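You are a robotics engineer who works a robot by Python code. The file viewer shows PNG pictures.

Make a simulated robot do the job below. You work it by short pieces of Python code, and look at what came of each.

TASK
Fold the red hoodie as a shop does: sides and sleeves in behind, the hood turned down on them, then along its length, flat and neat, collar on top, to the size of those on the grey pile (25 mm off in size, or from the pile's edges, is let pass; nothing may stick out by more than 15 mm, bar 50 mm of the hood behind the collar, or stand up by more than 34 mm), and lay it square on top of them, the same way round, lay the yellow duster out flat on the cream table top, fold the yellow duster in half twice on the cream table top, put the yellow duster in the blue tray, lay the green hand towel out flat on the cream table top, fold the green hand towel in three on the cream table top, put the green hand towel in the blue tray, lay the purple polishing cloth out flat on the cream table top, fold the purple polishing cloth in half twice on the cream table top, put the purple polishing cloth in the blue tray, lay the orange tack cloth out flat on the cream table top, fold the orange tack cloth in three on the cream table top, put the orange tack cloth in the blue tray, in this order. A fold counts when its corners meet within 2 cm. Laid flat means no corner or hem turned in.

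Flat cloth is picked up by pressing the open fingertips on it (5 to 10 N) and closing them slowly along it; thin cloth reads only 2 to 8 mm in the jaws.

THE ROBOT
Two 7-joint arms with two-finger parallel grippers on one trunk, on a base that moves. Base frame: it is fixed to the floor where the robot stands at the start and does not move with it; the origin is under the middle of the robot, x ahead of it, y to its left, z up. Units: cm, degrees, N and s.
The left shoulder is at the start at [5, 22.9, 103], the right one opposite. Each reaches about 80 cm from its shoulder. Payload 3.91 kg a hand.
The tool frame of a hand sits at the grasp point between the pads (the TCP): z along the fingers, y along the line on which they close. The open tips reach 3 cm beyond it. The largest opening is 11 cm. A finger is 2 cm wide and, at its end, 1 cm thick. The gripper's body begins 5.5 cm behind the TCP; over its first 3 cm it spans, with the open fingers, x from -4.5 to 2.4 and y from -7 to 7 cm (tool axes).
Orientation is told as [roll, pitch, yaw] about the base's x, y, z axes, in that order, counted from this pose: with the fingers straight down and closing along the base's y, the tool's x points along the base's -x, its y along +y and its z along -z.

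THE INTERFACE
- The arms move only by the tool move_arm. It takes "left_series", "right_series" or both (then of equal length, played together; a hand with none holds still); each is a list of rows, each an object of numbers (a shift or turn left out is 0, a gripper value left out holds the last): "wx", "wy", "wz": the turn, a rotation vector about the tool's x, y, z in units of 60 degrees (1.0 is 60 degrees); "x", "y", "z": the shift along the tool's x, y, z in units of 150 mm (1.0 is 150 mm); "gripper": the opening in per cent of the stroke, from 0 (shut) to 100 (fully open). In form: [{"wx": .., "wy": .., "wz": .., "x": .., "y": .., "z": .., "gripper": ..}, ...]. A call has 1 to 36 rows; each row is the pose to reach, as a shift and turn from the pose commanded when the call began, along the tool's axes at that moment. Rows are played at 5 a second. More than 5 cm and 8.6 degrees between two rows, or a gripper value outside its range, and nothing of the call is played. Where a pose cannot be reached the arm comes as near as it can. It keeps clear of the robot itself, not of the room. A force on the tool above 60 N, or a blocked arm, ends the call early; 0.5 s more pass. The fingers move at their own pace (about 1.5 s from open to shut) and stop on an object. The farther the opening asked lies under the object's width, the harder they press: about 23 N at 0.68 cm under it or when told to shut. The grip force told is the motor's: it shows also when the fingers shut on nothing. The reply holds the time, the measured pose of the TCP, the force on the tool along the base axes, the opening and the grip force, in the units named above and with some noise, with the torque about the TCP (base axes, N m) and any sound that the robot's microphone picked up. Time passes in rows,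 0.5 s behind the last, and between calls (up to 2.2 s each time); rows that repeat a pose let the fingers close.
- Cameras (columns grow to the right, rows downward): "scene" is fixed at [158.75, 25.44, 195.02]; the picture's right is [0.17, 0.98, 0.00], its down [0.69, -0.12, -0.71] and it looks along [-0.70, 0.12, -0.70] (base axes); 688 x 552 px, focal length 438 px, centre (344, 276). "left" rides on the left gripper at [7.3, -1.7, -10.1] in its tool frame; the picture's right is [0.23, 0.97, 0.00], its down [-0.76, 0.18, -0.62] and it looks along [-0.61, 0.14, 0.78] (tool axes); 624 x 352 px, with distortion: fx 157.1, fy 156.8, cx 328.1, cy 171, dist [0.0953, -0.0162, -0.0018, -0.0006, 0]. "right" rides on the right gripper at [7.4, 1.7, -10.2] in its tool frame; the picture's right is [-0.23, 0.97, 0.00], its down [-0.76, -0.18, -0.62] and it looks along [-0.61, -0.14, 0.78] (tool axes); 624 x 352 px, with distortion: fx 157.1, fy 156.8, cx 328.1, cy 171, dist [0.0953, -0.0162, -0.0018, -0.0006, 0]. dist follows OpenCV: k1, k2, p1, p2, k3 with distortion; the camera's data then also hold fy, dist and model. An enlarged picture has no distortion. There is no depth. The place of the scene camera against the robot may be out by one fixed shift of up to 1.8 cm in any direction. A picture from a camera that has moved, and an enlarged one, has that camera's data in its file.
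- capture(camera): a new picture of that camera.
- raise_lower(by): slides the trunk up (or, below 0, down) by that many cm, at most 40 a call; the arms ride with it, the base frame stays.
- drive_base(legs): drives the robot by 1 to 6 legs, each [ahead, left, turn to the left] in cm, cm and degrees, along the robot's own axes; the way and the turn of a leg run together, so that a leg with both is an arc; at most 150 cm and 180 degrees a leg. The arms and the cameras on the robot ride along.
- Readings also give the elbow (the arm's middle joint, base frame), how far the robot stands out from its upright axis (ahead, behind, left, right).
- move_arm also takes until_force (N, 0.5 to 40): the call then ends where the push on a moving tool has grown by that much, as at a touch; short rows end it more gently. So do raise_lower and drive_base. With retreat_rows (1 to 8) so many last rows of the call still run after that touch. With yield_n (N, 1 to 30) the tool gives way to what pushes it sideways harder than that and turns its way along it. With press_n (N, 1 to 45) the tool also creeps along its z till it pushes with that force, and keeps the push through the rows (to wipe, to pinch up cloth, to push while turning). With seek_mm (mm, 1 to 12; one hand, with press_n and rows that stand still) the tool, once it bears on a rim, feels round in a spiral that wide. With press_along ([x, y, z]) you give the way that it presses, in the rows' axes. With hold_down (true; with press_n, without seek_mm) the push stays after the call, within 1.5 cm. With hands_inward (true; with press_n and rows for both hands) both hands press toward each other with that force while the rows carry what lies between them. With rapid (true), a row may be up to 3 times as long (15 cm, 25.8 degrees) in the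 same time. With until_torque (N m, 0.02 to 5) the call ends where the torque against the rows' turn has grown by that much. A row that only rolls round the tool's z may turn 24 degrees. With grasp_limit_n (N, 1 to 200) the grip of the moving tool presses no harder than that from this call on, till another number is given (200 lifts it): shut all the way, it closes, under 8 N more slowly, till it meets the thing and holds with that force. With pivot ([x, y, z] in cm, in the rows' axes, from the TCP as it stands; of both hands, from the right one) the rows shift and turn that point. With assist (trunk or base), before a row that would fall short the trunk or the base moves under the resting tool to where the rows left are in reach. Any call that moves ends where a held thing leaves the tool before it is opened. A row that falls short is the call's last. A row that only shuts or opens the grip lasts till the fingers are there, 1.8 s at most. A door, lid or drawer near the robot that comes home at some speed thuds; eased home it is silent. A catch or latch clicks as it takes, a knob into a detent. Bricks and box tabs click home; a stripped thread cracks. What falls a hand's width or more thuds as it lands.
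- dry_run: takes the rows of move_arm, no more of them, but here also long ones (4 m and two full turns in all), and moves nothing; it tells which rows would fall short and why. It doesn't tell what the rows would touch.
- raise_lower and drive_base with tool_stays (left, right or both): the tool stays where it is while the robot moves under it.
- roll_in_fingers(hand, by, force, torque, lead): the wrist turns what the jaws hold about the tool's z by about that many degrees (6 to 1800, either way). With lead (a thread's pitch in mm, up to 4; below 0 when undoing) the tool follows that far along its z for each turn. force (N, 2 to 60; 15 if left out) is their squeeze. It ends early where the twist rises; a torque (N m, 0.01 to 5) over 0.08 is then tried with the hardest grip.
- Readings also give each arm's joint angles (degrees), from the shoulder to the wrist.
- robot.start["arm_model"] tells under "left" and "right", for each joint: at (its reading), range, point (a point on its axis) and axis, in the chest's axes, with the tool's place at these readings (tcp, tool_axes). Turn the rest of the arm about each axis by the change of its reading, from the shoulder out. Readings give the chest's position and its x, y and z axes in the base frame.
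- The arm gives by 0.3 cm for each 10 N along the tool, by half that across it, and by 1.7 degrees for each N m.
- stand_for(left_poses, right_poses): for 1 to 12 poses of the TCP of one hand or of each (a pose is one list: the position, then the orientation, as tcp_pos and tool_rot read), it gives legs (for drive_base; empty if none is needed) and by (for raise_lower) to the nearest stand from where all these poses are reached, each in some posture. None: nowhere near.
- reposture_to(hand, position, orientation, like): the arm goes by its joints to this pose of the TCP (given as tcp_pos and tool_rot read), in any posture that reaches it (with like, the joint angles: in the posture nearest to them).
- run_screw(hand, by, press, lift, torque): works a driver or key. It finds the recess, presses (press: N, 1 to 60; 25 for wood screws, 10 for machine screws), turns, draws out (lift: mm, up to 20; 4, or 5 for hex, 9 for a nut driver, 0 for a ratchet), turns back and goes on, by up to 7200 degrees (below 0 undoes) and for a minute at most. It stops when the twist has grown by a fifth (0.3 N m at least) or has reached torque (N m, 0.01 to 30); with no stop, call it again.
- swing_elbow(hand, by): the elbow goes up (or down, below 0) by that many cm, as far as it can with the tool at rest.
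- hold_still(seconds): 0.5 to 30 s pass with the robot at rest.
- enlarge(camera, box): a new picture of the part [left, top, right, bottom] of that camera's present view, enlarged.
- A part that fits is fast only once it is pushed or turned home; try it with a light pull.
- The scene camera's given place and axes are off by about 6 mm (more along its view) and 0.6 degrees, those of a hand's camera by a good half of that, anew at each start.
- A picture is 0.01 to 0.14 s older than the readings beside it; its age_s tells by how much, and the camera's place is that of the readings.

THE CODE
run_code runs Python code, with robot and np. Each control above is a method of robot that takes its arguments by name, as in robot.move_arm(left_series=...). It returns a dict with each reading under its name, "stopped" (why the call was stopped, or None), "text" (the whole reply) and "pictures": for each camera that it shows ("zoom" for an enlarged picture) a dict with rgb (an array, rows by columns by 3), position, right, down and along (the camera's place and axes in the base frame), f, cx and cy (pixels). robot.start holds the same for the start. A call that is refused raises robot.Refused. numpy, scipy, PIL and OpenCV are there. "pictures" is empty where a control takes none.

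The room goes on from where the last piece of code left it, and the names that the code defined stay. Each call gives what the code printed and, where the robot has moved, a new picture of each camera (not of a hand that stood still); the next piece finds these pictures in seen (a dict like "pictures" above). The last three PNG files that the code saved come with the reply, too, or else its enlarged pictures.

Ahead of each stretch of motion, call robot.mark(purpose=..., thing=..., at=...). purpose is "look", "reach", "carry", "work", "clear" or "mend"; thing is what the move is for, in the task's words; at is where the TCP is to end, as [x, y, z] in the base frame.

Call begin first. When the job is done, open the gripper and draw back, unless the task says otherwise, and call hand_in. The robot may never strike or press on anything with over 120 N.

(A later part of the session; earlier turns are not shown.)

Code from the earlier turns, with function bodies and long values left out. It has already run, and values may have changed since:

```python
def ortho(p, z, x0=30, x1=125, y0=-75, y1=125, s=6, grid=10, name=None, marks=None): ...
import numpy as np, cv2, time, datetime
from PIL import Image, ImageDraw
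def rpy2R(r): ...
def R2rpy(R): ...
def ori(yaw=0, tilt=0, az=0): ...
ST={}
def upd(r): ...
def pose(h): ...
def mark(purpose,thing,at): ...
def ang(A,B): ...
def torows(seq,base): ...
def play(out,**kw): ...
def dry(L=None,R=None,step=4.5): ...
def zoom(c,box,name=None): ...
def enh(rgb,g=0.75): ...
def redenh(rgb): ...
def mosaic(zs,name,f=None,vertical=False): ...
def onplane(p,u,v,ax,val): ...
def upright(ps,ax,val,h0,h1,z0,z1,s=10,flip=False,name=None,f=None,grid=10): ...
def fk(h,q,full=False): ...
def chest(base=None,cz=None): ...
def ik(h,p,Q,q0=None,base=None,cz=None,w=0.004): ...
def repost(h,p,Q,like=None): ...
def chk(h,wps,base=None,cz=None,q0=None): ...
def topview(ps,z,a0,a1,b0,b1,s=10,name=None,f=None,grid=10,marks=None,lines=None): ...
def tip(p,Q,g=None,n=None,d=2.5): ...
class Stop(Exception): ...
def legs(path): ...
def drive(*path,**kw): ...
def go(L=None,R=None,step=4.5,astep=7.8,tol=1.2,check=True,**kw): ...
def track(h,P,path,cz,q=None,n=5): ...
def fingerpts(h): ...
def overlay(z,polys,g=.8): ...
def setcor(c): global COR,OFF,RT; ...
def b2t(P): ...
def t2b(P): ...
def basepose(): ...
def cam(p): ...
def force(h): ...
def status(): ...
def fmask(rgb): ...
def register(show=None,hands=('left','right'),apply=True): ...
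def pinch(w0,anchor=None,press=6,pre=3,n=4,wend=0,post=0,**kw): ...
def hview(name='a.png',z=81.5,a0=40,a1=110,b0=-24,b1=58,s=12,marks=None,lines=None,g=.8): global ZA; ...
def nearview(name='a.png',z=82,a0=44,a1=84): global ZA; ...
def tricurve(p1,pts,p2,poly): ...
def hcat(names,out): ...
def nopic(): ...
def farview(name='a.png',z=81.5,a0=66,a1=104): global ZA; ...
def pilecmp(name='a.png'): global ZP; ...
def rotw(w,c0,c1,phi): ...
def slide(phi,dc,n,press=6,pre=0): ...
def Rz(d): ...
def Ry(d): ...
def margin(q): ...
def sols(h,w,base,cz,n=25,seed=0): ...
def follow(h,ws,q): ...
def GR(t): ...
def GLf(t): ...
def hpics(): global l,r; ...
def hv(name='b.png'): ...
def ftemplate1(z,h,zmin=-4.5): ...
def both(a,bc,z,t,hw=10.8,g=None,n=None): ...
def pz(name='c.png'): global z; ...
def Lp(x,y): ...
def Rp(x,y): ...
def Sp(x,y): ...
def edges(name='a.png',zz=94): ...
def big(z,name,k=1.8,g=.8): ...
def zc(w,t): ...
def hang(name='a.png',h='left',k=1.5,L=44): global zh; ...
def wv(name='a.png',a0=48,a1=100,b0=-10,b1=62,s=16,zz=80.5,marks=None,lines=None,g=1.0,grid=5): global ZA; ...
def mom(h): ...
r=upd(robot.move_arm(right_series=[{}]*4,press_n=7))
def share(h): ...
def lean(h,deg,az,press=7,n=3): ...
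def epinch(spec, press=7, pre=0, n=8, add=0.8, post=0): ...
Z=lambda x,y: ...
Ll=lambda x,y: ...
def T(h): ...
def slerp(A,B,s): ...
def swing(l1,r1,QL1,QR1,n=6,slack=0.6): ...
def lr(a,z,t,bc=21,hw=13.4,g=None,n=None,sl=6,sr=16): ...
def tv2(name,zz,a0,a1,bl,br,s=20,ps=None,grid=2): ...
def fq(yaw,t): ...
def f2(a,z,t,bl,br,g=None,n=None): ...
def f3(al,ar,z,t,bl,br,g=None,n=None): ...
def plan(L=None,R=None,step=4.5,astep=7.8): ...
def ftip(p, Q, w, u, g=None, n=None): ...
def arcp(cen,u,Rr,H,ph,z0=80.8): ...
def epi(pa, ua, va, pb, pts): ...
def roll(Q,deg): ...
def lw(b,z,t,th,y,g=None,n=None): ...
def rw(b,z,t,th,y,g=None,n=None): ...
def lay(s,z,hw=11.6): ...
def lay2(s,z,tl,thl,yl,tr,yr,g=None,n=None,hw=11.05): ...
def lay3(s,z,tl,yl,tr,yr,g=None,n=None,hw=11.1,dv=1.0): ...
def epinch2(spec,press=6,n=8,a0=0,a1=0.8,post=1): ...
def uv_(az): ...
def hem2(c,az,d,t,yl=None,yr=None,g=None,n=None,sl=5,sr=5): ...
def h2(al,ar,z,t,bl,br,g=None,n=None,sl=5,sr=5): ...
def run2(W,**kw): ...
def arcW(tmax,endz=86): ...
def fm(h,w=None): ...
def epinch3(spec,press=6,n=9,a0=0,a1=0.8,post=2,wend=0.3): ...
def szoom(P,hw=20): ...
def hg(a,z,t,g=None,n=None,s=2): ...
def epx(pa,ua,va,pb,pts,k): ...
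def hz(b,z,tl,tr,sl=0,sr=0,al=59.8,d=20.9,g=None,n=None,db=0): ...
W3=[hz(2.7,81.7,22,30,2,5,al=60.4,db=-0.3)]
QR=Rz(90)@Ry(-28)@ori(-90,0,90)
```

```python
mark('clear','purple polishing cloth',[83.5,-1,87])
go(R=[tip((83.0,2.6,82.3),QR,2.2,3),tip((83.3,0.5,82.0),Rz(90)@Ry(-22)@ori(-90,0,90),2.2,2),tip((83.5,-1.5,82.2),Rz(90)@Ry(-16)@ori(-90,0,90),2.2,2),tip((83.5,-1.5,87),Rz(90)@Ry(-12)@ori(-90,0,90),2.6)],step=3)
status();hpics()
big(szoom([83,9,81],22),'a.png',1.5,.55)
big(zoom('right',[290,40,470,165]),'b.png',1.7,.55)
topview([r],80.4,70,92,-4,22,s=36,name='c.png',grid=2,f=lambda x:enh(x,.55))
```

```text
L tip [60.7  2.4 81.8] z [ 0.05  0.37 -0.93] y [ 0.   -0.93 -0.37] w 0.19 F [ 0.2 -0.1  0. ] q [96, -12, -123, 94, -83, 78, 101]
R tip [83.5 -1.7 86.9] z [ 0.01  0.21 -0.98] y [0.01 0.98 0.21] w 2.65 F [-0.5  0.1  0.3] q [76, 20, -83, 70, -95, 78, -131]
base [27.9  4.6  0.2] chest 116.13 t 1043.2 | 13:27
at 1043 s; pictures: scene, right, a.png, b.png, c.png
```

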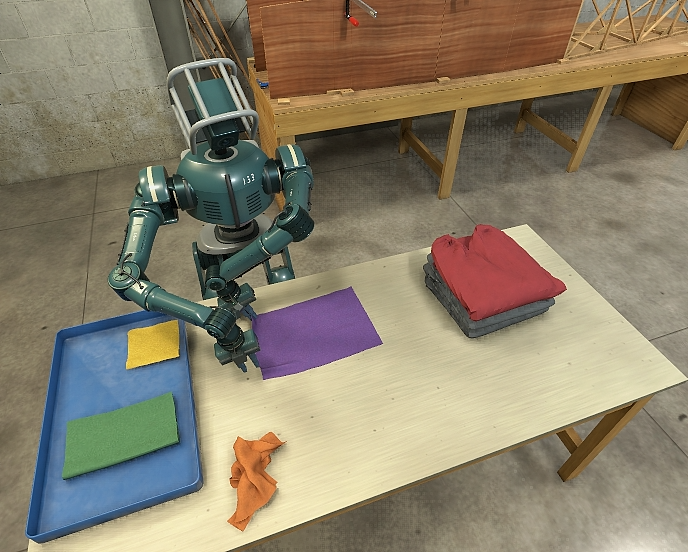

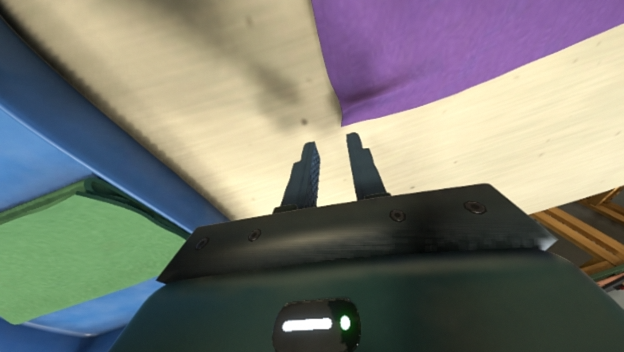

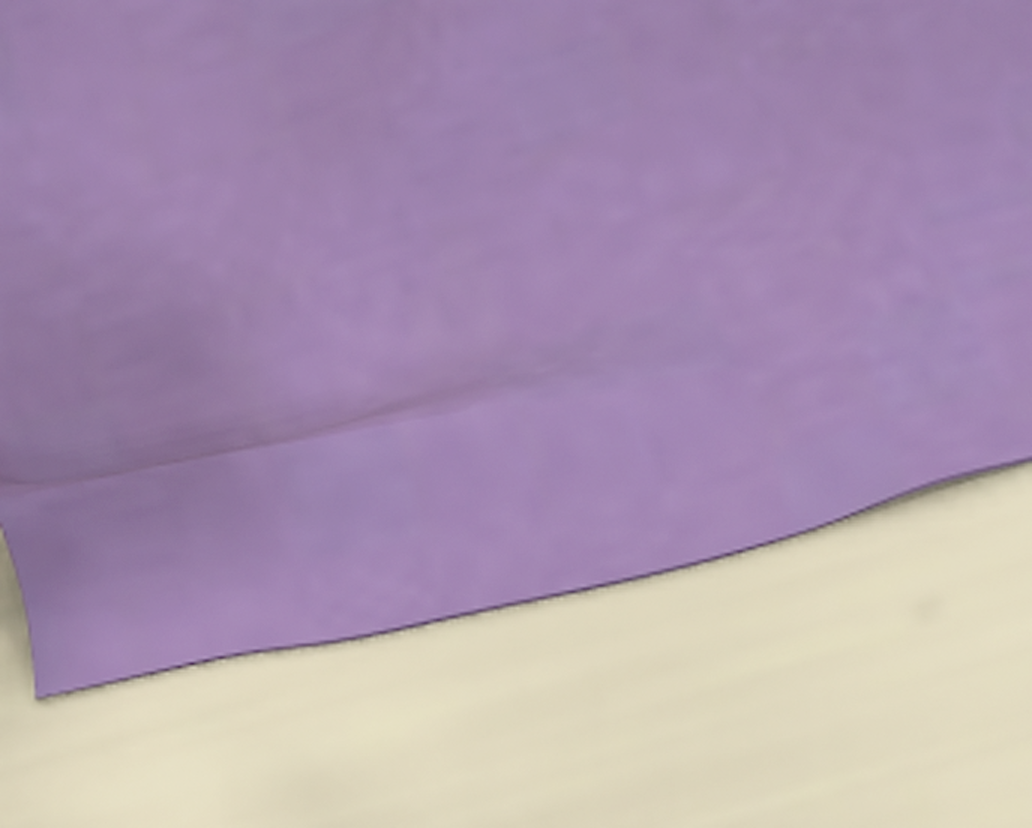

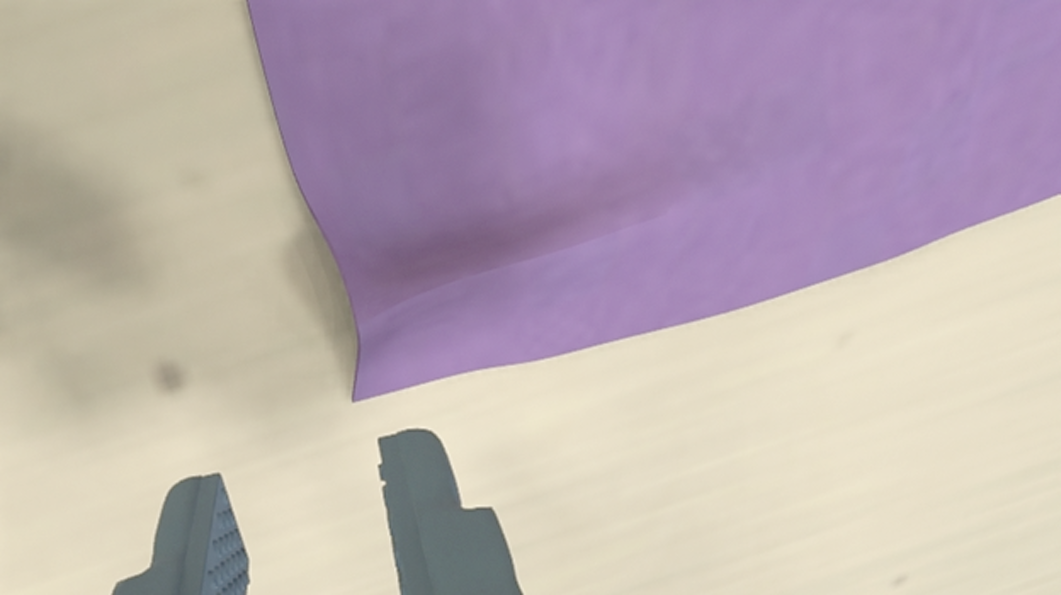

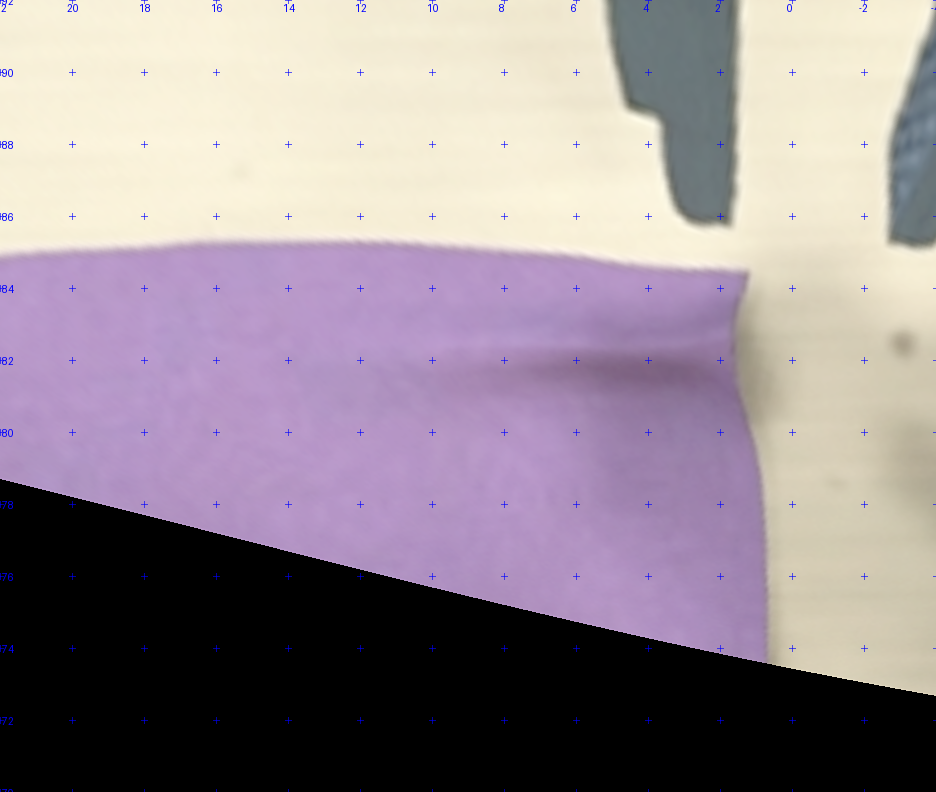

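```python
mark('work','purple polishing cloth',[85.8,3.2,83.2])
QV=ori(0,0,0)
go(R=[tip((84.3,2.6,83),QV,0.8),tip((84.4,3.3,81.0),QV,0.8,2)],step=2.2)
upd(robot.move_arm(right_series=[{}]*2,press_n=2.5))
t0=T('right');print(t0,force('right'))
go(R=[tip(t0+[1.7,-0.3,0],QV,None,4)],press_n=2.5)
status()
go(R=[tip(T('right')+[0.2,0,4],QV,3.0)],step=2.5)
hpics()
big(szoom([83,9,81],26),'a.png',1.5,.55)
topview([r],80.4,70,92,-4,22,s=36,name='c.png',grid=2,f=lambda x:enh(x,.55))
```

```text
[84.40979988  3.26614364 80.8800495 ] [ 0.32827655 -0.54975859  0.6       ]
L tip [60.7  2.4 81.9] z [ 0.05  0.37 -0.93] y [ 0.   -0.93 -0.37] w 0.19 F [-0.2 -0.2 -0.2] q [96, -12, -123, 94, -83, 78, 101]
R tip [86.1  3.1 80.7] z [-0.01 -0.   -1.  ] y [-0.  1.  0.] w 0.79 F [-0.3  0.2  1.7] q [75, -3, -90, 37, -100, 79, -138]
base [27.9  4.6  0.2] chest 116.13 t 1047.4 | 13:27
at 1048 s; pictures: scene, right, a.png, c.png
```

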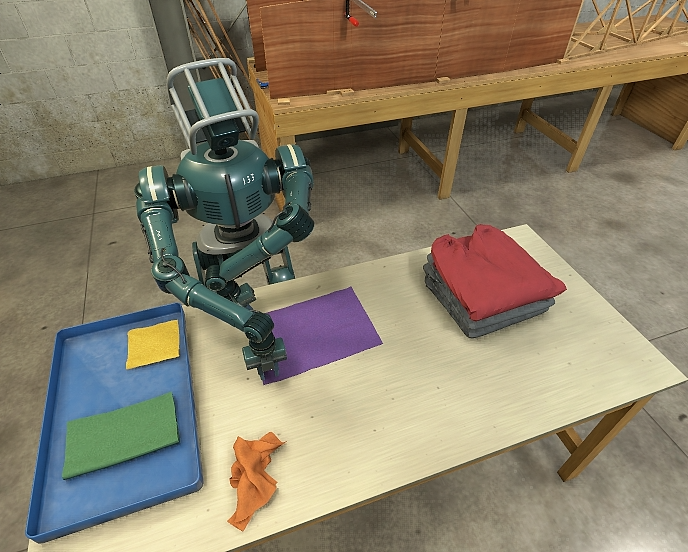

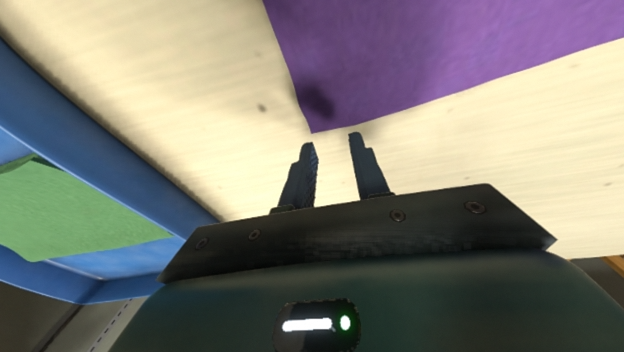

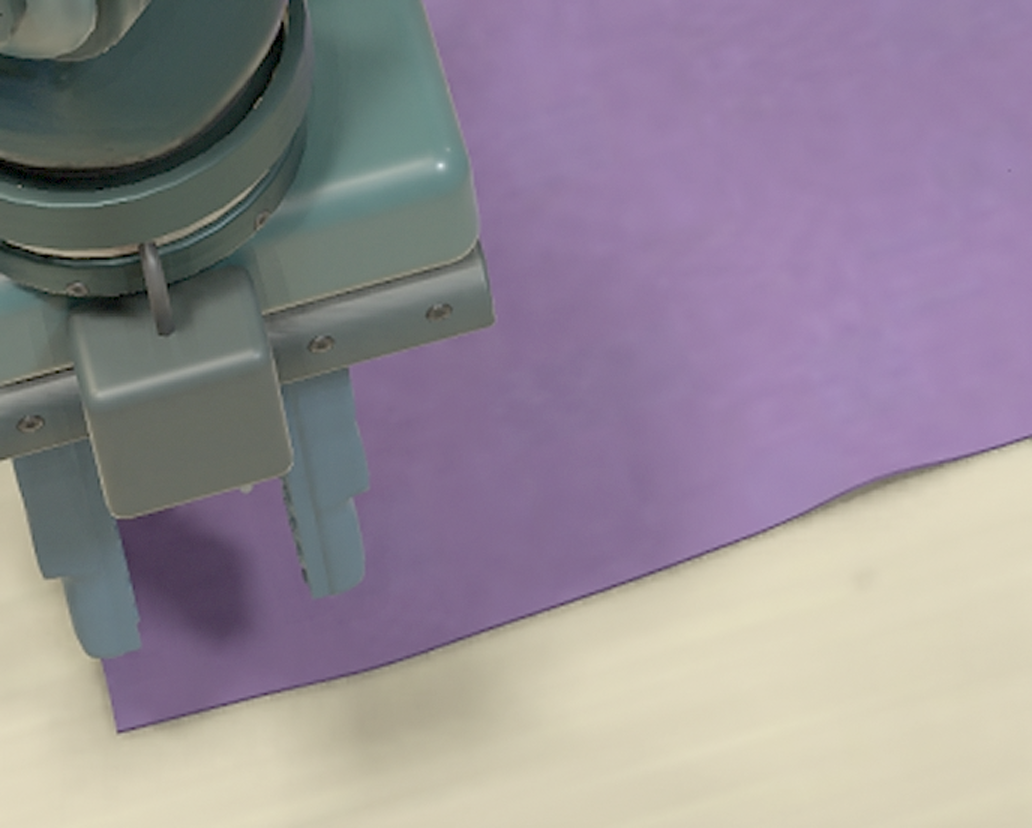

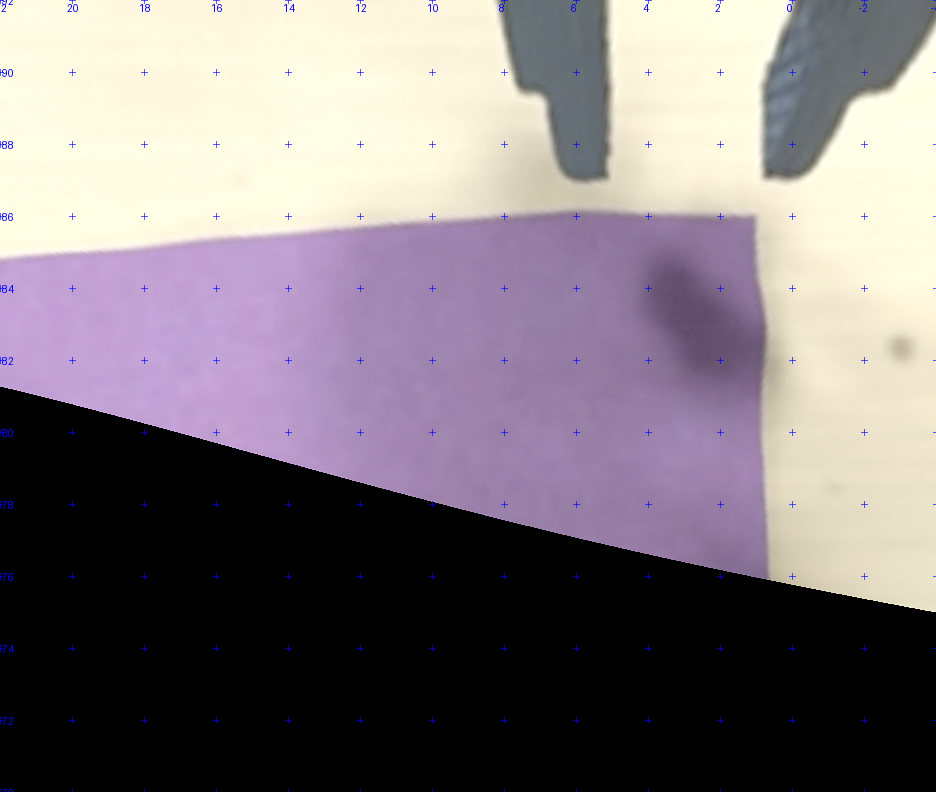

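```python
mark('clear','purple polishing cloth',[72,16,97])
def ql(t): return Rz(90)@Ry(-t)@ori(90,1,-90)
Lw=[tip((60.6,2.3,81.8),ql(21),2.2,3),tip((60.6,0.2,81.4),ql(13),2.2,2),tip((60.6,-2.0,81.2),ql(5),2.2,2),tip((60.6,-1.5,86),ql(0),3)]
print(dry(L=Lw)['text'])
go(L=Lw,step=3)
Lw=[tip((66,16,94),ori(150,0,0),4),tip((78,35,92),ori(93,0,0),4)]
Rw=[tip((84,0,90),ori(-40,0,0),4),tip((82,-1,92),ori(-87,0,0),4)]
print(dry(L=Lw,R=Rw)['text'])
go(L=Lw,R=Rw)
status();hpics()
wv('a.png',50,92,-6,48,s=19,zz=80.4,g=.7)
tv2('b.png',80.3,52,92,(24,46),(-4,18),s=22)
```

```text
dry 9 rows: every row is in reach
every row is in reach
dry 14 rows: every row is in reach
every row is in reach
L tip [78.1 35.1 91.6] z [-0.  0. -1.] y [-1.   -0.05  0.  ] w 4.0 F [-0.1  0.2  0. ] q [104, 52, -116, 90, -81, 75, -52]
R tip [82.2 -0.9 92.1] z [ 0.   -0.01 -1.  ] y [1.   0.05 0.  ] w 4.01 F [ 0.5 -0.4 -1. ] q [83, 14, -84, 70, -98, 92, -37]
base [27.9  4.6  0.2] chest 116.21 t 1054.0 | 13:28
at 1054 s; pictures: scene, right, left, a.png, b.png
```

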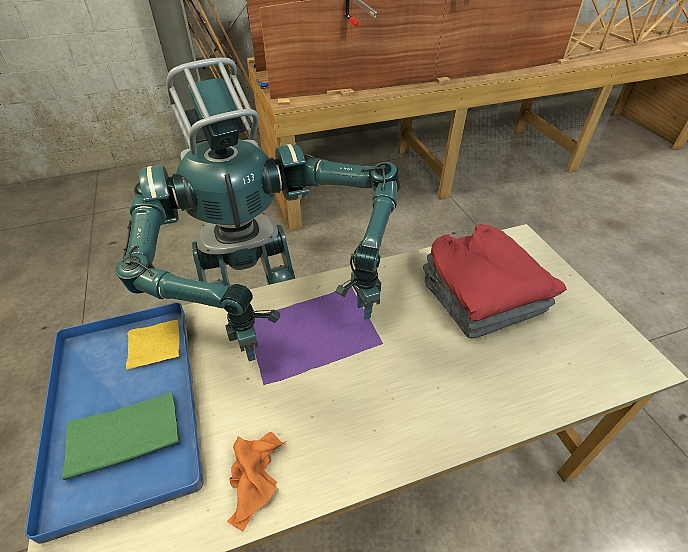

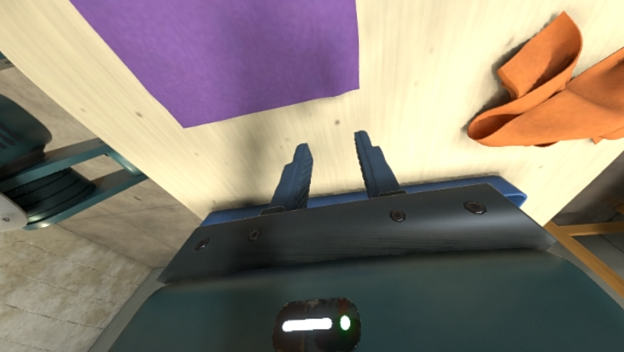

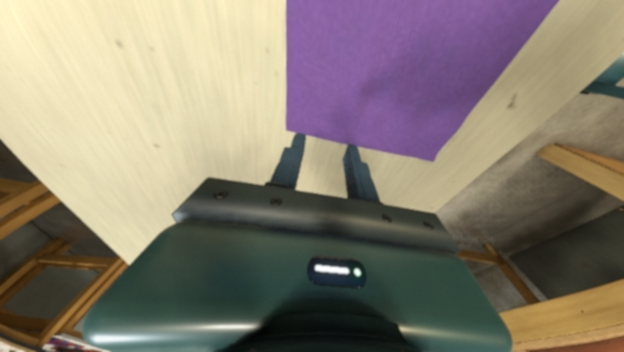

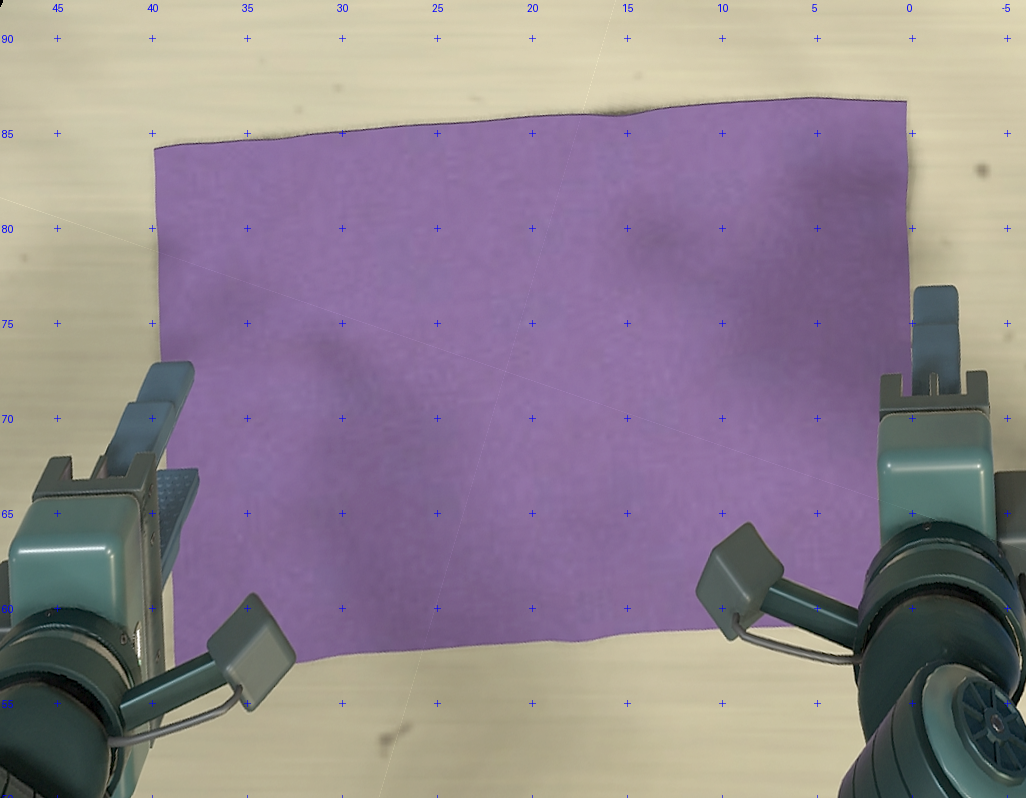

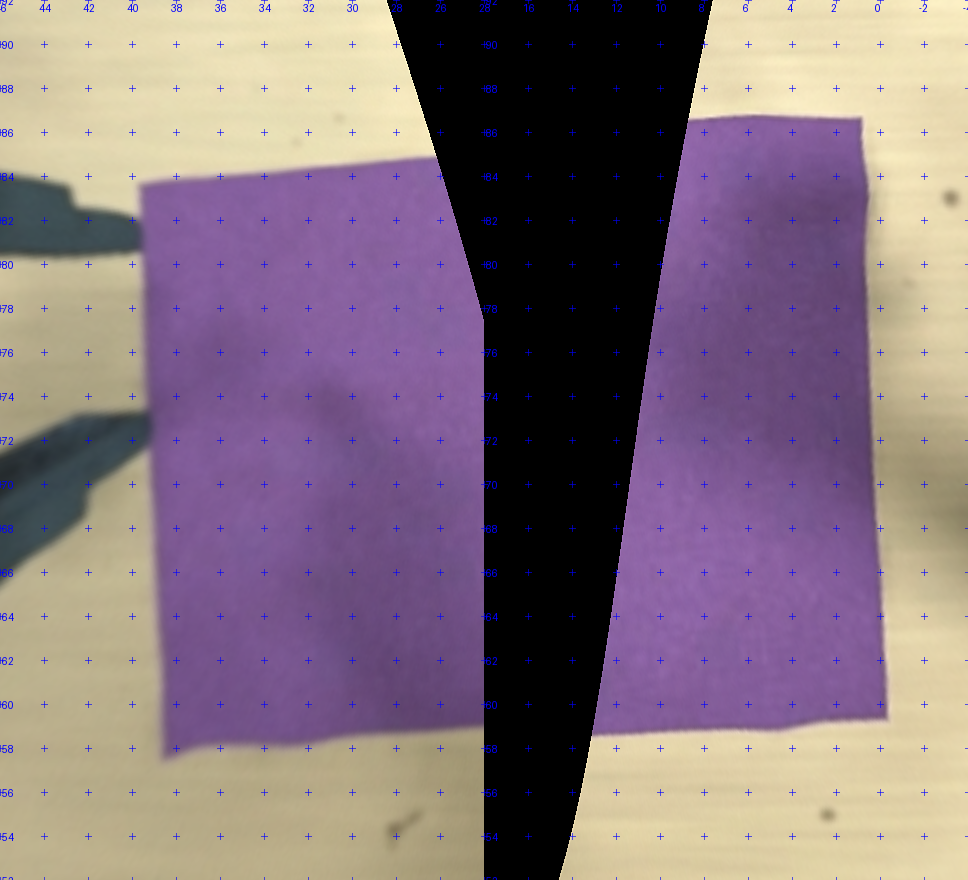

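```python
u=np.array([-0.999,-0.049,0]);azu=182.8;w=4.0
QL=ori(92.8,2.4,azu);QR=ori(-87.2,2.4,azu)
cl=np.array([83.95,38.1,0])+0.4*u;cr=np.array([86.65,2.2,0])+0.4*u
mark('reach','purple polishing cloth',[85,20,83.2])
Lw=[tip((cl[0],cl[1],85),QL,w),tip((cl[0],cl[1],81.9),QL,w)];Rw=[tip((cr[0],cr[1],85),QR,w),tip((cr[0],cr[1],81.9),QR,w)]
print(dry(L=Lw,R=Rw)['text'])
go(L=Lw,R=Rw,step=3)
status();hpics();print(np.round(fm('left'),1),np.round(fm('right'),1))
tv2('b.png',80.3,77,93,(32,45),(-5,8),s=42,grid=1)
```

```text
dry 4 rows: every row is in reach
every row is in reach
L tip [83.4 37.8 81.9] z [-0.04 -0.   -1.  ] y [-1.   -0.05  0.04] w 4.0 F [-0.1  0.1 -0.6] q [89, 40, -115, 64, -78, 69, -67]
R tip [86.   2.1 81.9] z [-0.04 -0.   -1.  ] y [ 1.    0.05 -0.04] w 4.01 F [0.9 0.1 1.1] q [76, -3, -87, 37, -100, 82, -53]
base [27.9  4.6  0.2] chest 116.22 t 1055.7 | 13:28
[[85.3 37.9 81.3]
 [81.4 37.7 81.5]] [[84.   2.  81.4]
 [88.   2.2 81.3]]
at 1056 s; pictures: scene, right, left, b.png
```

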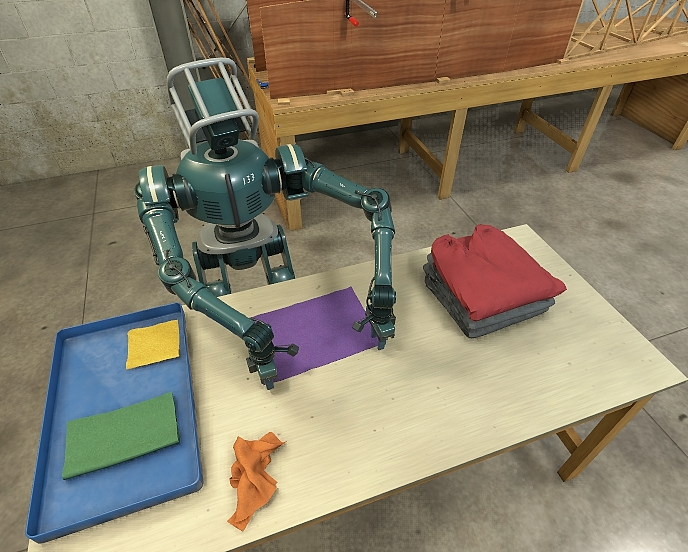

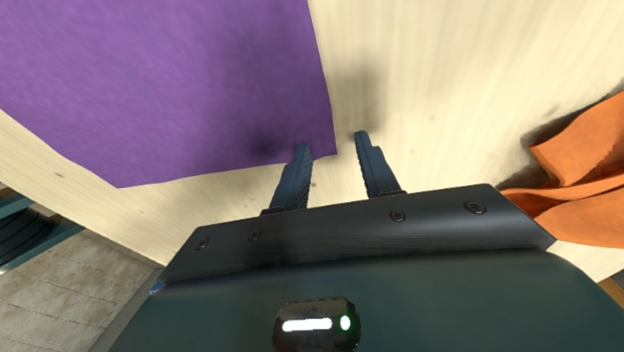

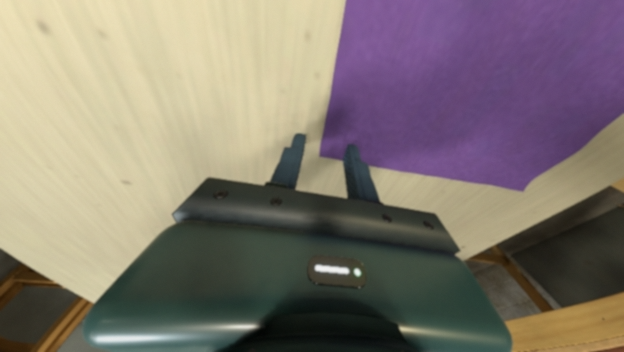

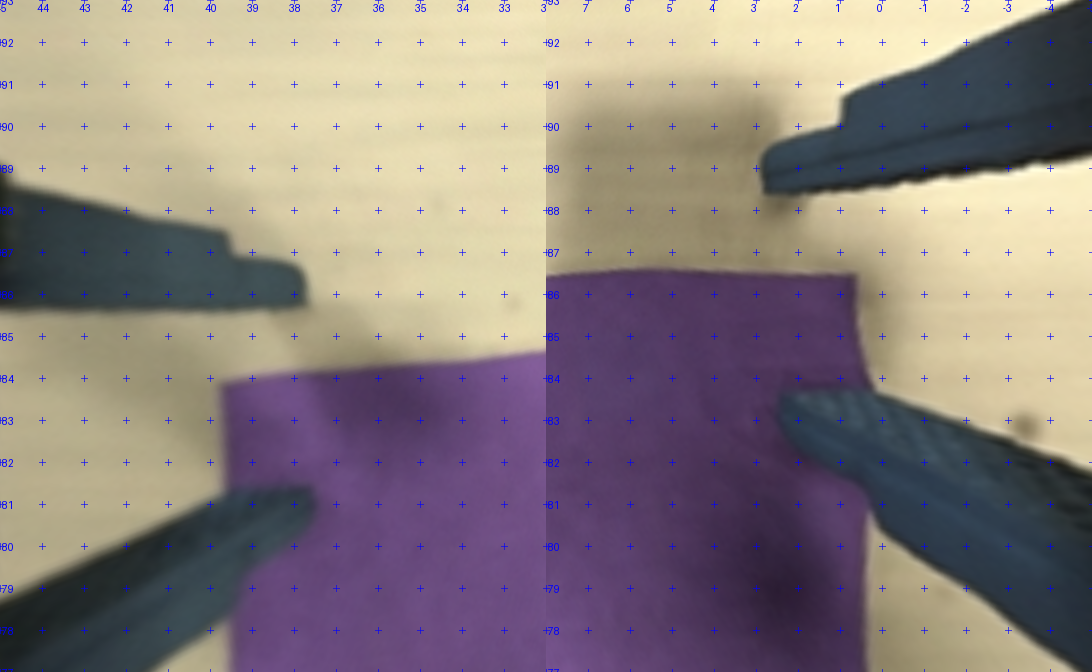

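```python
go(L=[tip((83.7,37.9,80.9),QL,w)],R=[tip((86.2,2.1,80.9),QR,w)],step=1.2)
upd(robot.move_arm(left_series=[{}]*4,right_series=[{}]*4,press_n=6))
print(share('left'),share('right'),T('left'),T('right'))
```

```text
(array([ 1.  , -0.51, -0.03]), 5.4) (array([ 1.77,  0.33, -0.07]), 8.0) [83.78106268 37.91498543 80.56137446] [86.21745177  2.20023549 80.57167902]
at 1057 s; pictures: scene, right, left
```

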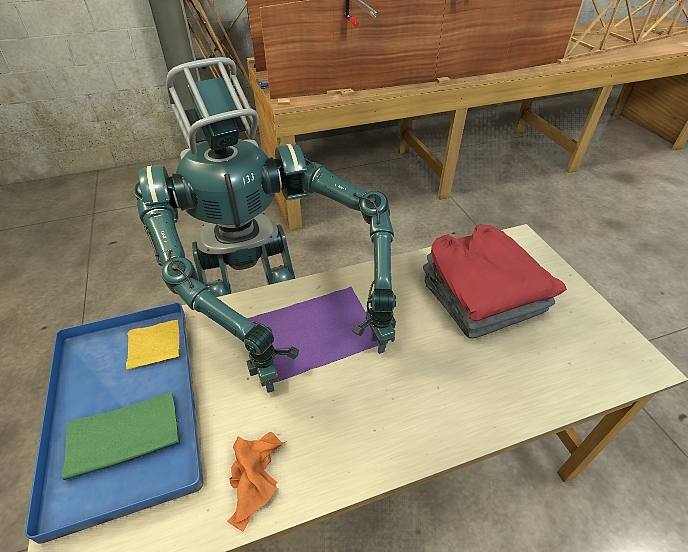

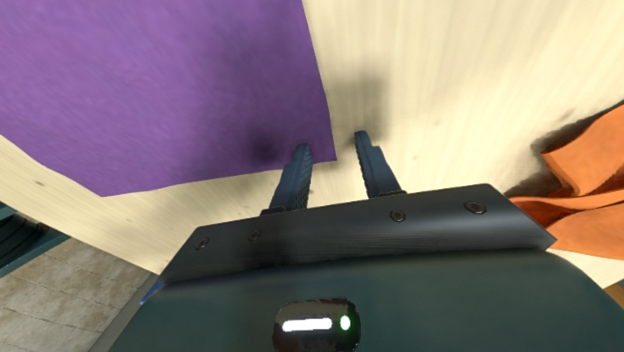

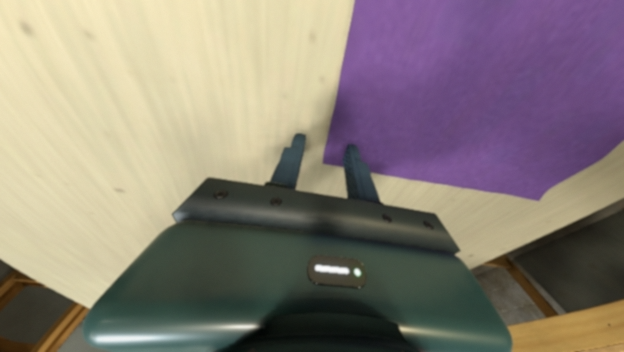

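```python
epinch3({'left':(w,u),'right':(w,u)},press=6.5,n=9,a0=0,a1=1.6,post=2,wend=0.2)
status()
if min(ST['left_width'],ST['right_width'])>0.1:
    mark('work','purple polishing cloth',[59,19,84])
    tl,tr=T('left'),T('right')
    go(L=[tip(tl+[-0.3,0,3.3],ori(92.8,3,azu))],R=[tip(tr+[-0.3,0,3.3],ori(-87.2,3,azu))],step=1.8)
    status()
hpics()
zl=zoom('left',[260,70,400,190]);zr=zoom('right',[260,70,400,190])
Image.fromarray(np.hstack([enh(zl['rgb'],.6),enh(zr['rgb'],.6)])).save('a.png')
z1=szoom(T('left'),12);z2=szoom(T('right'),12)
Image.fromarray(np.hstack([enh(z2['rgb'],.6),enh(z1['rgb'],.6)])).save('b.png')
```

```text
L tip [81.9 37.8 80.6] z [-0.06 -0.   -1.  ] y [-1.   -0.05  0.06] w 0.39 F [ 1.4 -0.2  6.2] q [88, 42, -115, 66, -78, 68, -66]
R tip [84.5  2.  80.7] z [-0.07 -0.   -1.  ] y [ 1.    0.04 -0.07] w 0.27 F [ 0.9 -1.   7. ] q [74, 0, -88, 42, -100, 83, -50]
base [27.9  4.6  0.2] chest 116.27 t 1059.6 | 13:29
L tip [81.6 37.8 83.6] z [-0.06 -0.   -1.  ] y [-1.   -0.05  0.06] w 0.2 F [-0.3 -0.1  0. ] q [91, 44, -115, 70, -79, 72, -64]
R tip [84.   2.  83.6] z [-0.06 -0.   -1.  ] y [ 1.    0.05 -0.06] w 0.15 F [-0.2  0.5  0.2] q [77, 3, -87, 49, -99, 86, -46]
base [27.9  4.6  0.2] chest 116.27 t 1060.6 | 13:29
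at 1061 s; pictures: scene, right, left, a.png, b.png
```

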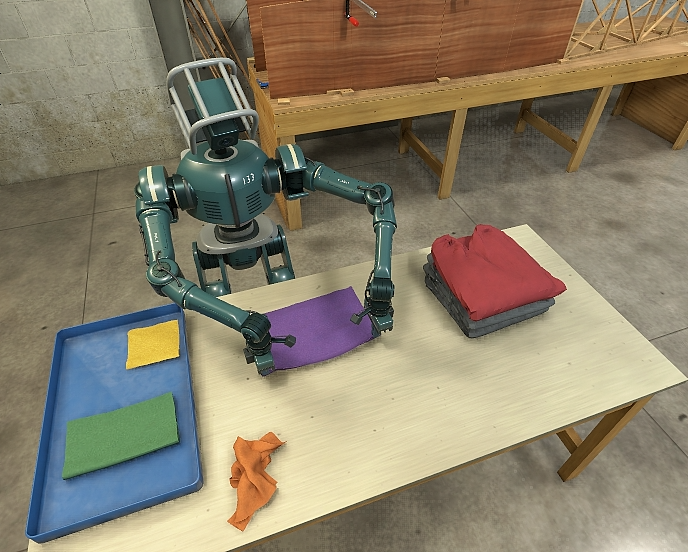

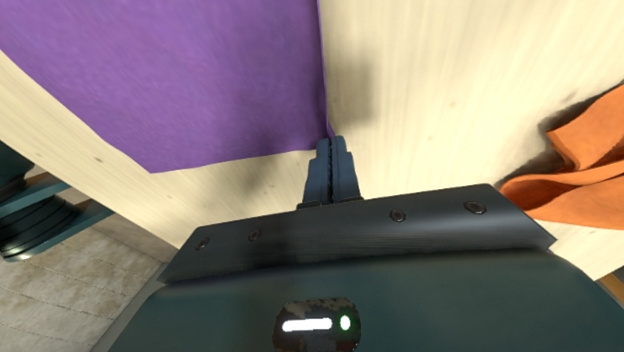

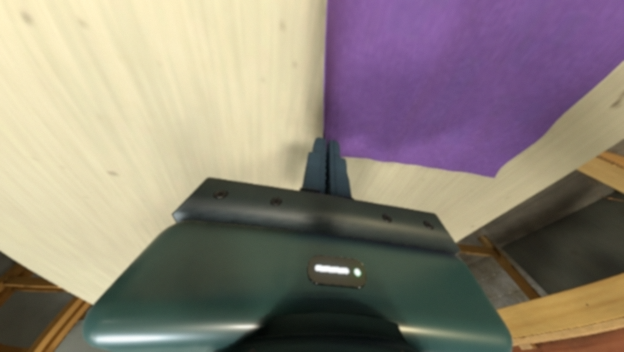

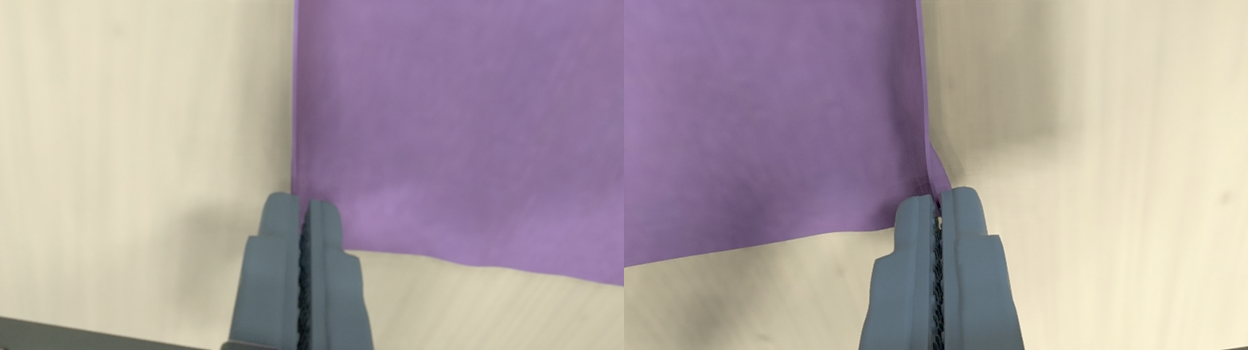

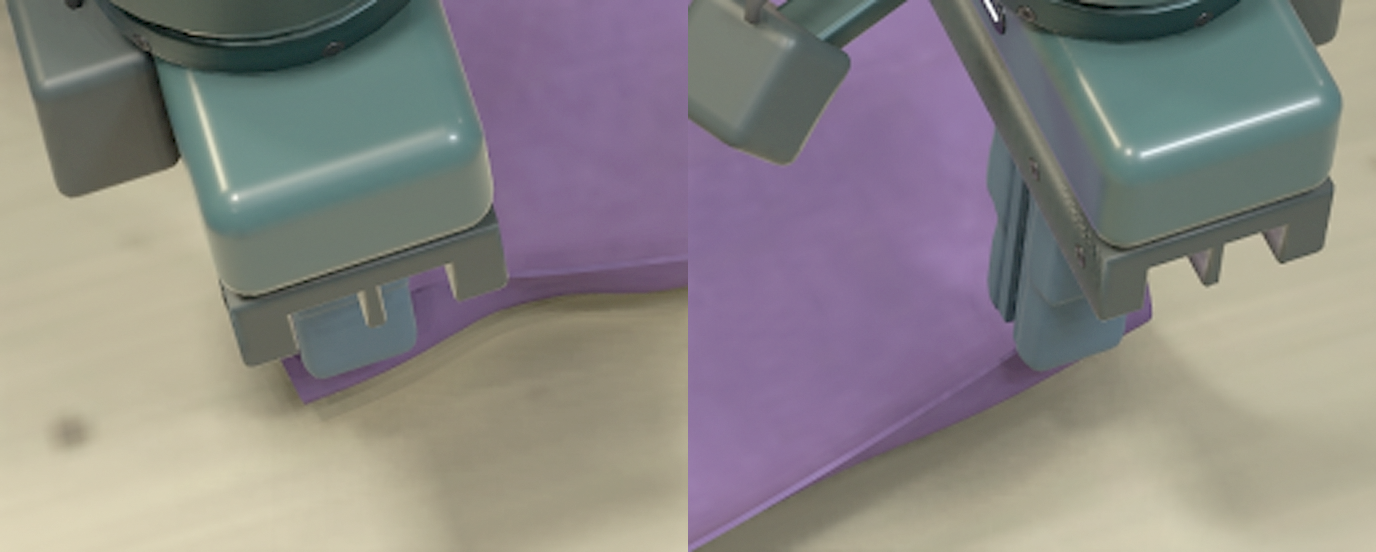

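```python
R3=Rz(2.8)
def hp(s,z,t,sl=0,sr=0,g=None,n=None,dl=0,dr=0):
    # s: distance beyond the fold line (+ far side)
    pl=np.array([70.45,37.28,0])-u*(s+dl);pr=np.array([72.85,1.48,0])-u*(s+dr)
    return tip((pl[0],pl[1],z),R3@Ry(-t)@ori(90,sl,-90),g,n),tip((pr[0],pr[1],z),R3@Ry(-t)@ori(-90,sr,90),g,n)
W=[hp(9.2,86.6,-4),hp(5.5,89.2,0,1),hp(0.5,90.2,4,2),hp(-4.5,89.3,9,4),hp(-8.3,86.9,13,6),hp(-10.3,84.4,15,7)]
Wend=[hp(-11.5,81.8,16,8),hp(-13.5,81.4,9,8),hp(-16,81.3,2,8)]
print(dry(L=[x[0] for x in W+Wend],R=[x[1] for x in W+Wend])['text'])
chk('left',[x[0] for x in W[-2:]+Wend]);chk('right',[x[1] for x in W[-2:]+Wend])
```

```text
dry 13 rows: every row is in reach
every row is in reach
l [62. 37. 89.] [  93   88 -113  133 -110   63  -39] err 0.0 elbow [ 36.  58. 116.]
l [60. 37. 87.] [  90   91 -117  135 -118   56  -37] err 0.0 elbow [ 34.  59. 115.]
l [58. 37. 84.] [  86   92 -121  135 -125   50  -35] err 0.0 elbow [ 34.  59. 115.]
l [57. 37. 84.] [  86   91 -120  134 -117   55  -38] err 0.0 elbow [ 34.  59. 115.]
l [54. 37. 84.] [  87   91 -120  134 -111   59  -41] err 0.0 elbow [ 34.  59. 115.]
r [64.  1. 89.] [  70   24  -88  120 -122   94    1] err 0.0 elbow [ 61. -29. 106.]
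r [62.  1. 87.] [  67   25  -92  123 -129   94    5] err 0.0 elbow [ 60. -29. 105.]
r [61.  1. 84.] [  64   24  -95  124 -134   92    7] err 0.0 elbow [ 59. -29. 103.]
r [59.  1. 84.] [  63   25  -94  123 -127   92    6] err 0.0 elbow [ 59. -29. 103.]
r [57.  1. 84.] [  62   25  -92  123 -121   92    5] err 0.0 elbow [ 59. -29. 103.]
at 1061 s; pictures: scene
```

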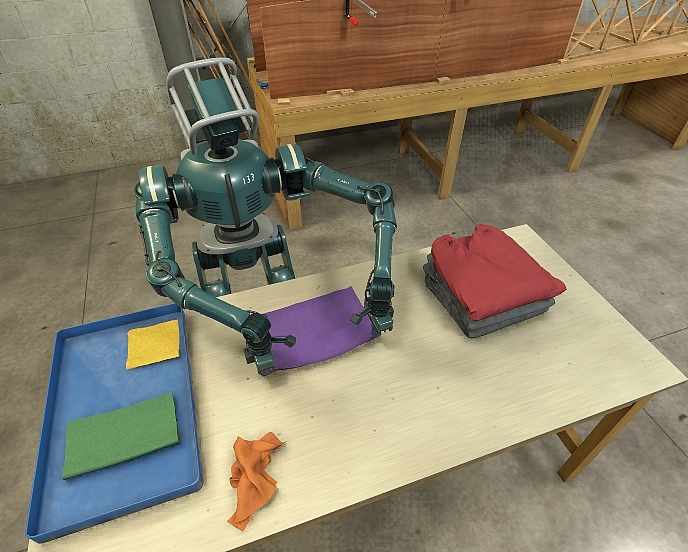

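```python
W=[hp(9.2,86.6,-4),hp(5.5,89.2,0,1),hp(0.5,90.2,5,2),hp(-4.5,89.3,11,3),hp(-8.3,86.9,16,4),hp(-10.2,84.2,19,5)]
run2(W,step=2.6)
status();hpics()
wv('a.png',50,80,-6,46,s=20,zz=80.5,g=.65,grid=2)
tv2('b.png',80.4,52,78,(28,44),(-6,10),s=30)
```

```text
L tip [60.4 36.9 84. ] z [ 0.33 -0.07 -0.94] y [-0.94 -0.05 -0.33] w 0.2 F [-0.3 -0.7 -0.6] q [92, 93, -122, 137, -127, 55, -33]
R tip [62.7  0.8 84. ] z [ 0.33  0.02 -0.94] y [0.94 0.05 0.33] w 0.15 F [0.3 0.4 0.5] q [72, 23, -99, 124, -131, 90, 11]
base [27.9  4.6  0.2] chest 116.29 t 1064.5 | 13:30
at 1064 s; pictures: scene, right, left, a.png, b.png
```

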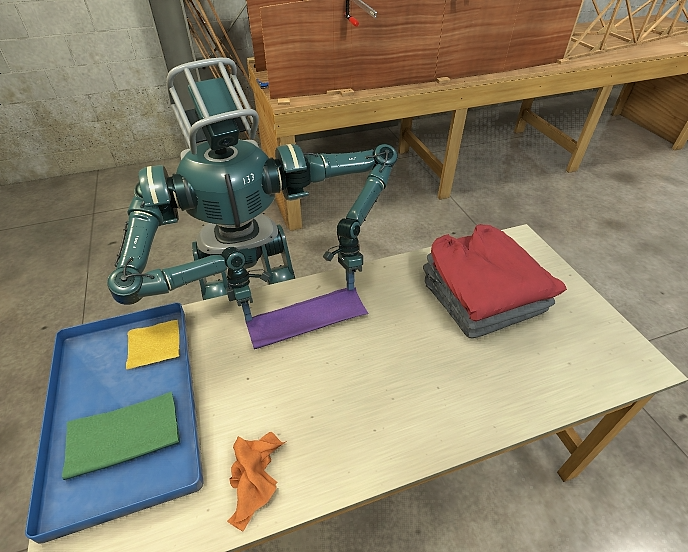

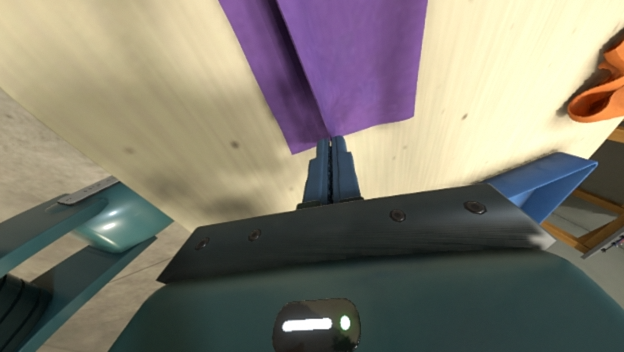

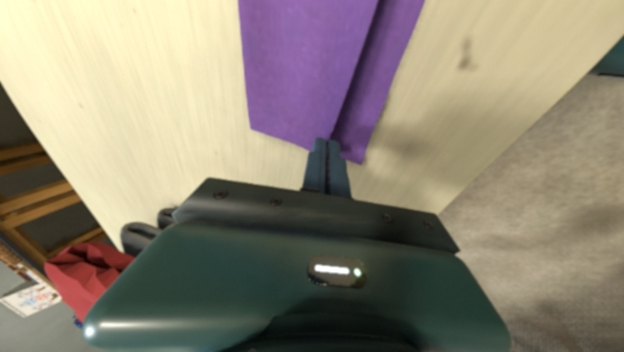

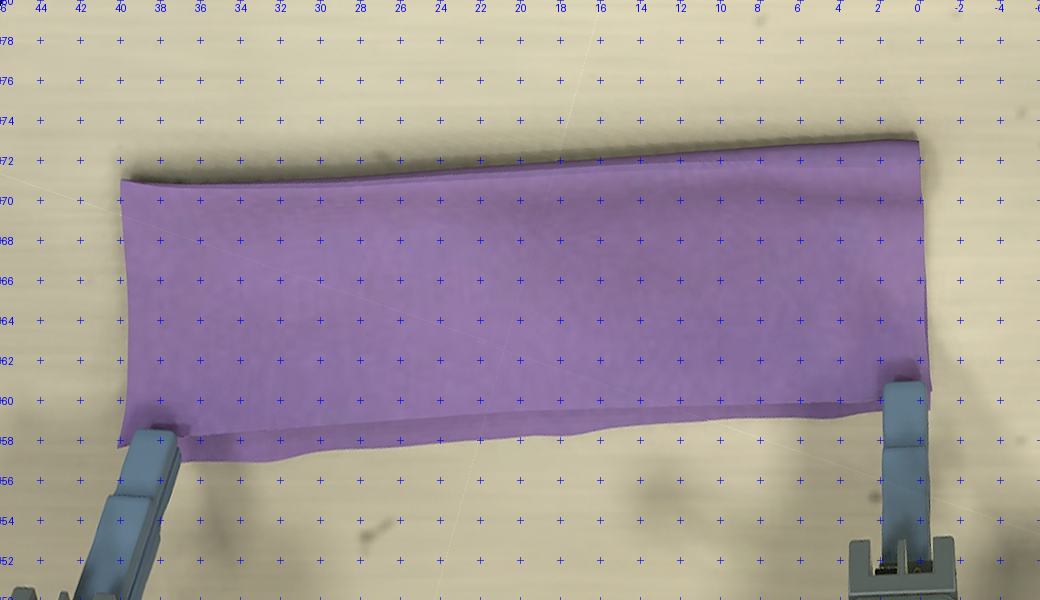

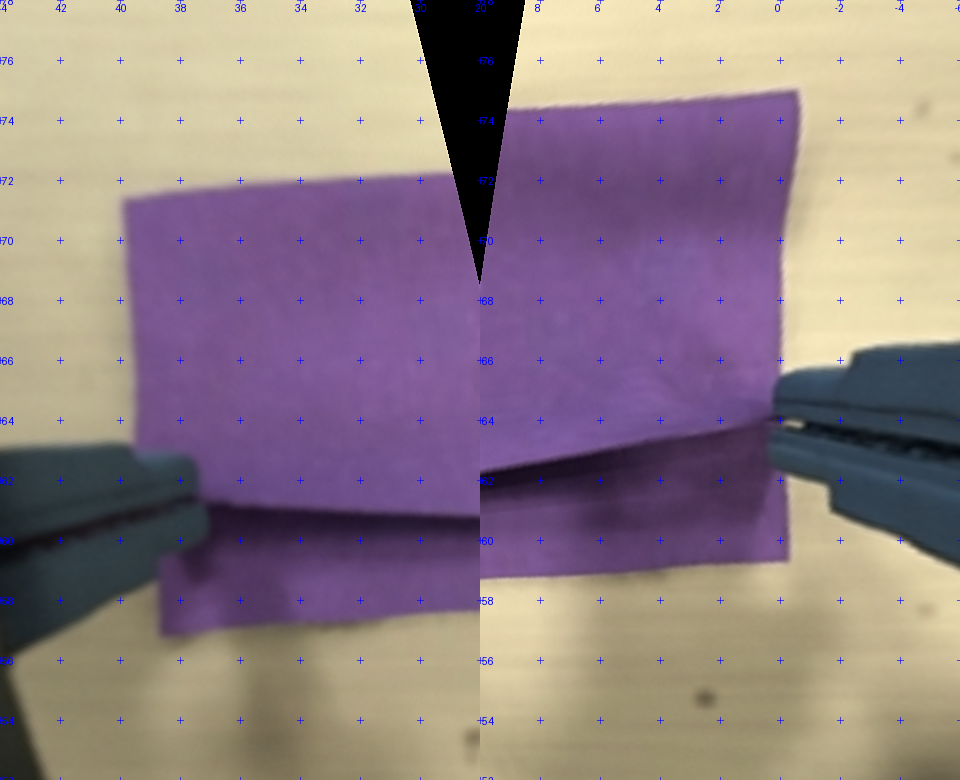

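```python
W=[hp(-11.8,82.8,20,5),hp(-12.8,81.6,20,5,n=2)]
run2(W,step=1.5)
status();hpics()
wv('a.png',50,80,-6,46,s=20,zz=80.5,g=.65,grid=2)
tv2('b.png',80.6,52,78,(28,44),(-6,10),s=30)
```

```text
L tip [57.6 36.6 81.6] z [ 0.34 -0.08 -0.94] y [-0.94 -0.04 -0.34] w 0.2 F [ 0.8 -1.  -0.4] q [88, 95, -126, 139, -138, 51, -28]
R tip [60.   0.8 81.6] z [ 0.34  0.01 -0.94] y [0.94 0.05 0.34] w 0.15 F [0.5 0.1 1.2] q [69, 22, -104, 127, -138, 91, 16]
base [27.9  4.6  0.2] chest 116.29 t 1065.7 | 13:31
at 1066 s; pictures: scene, right, left, a.png, b.png
```

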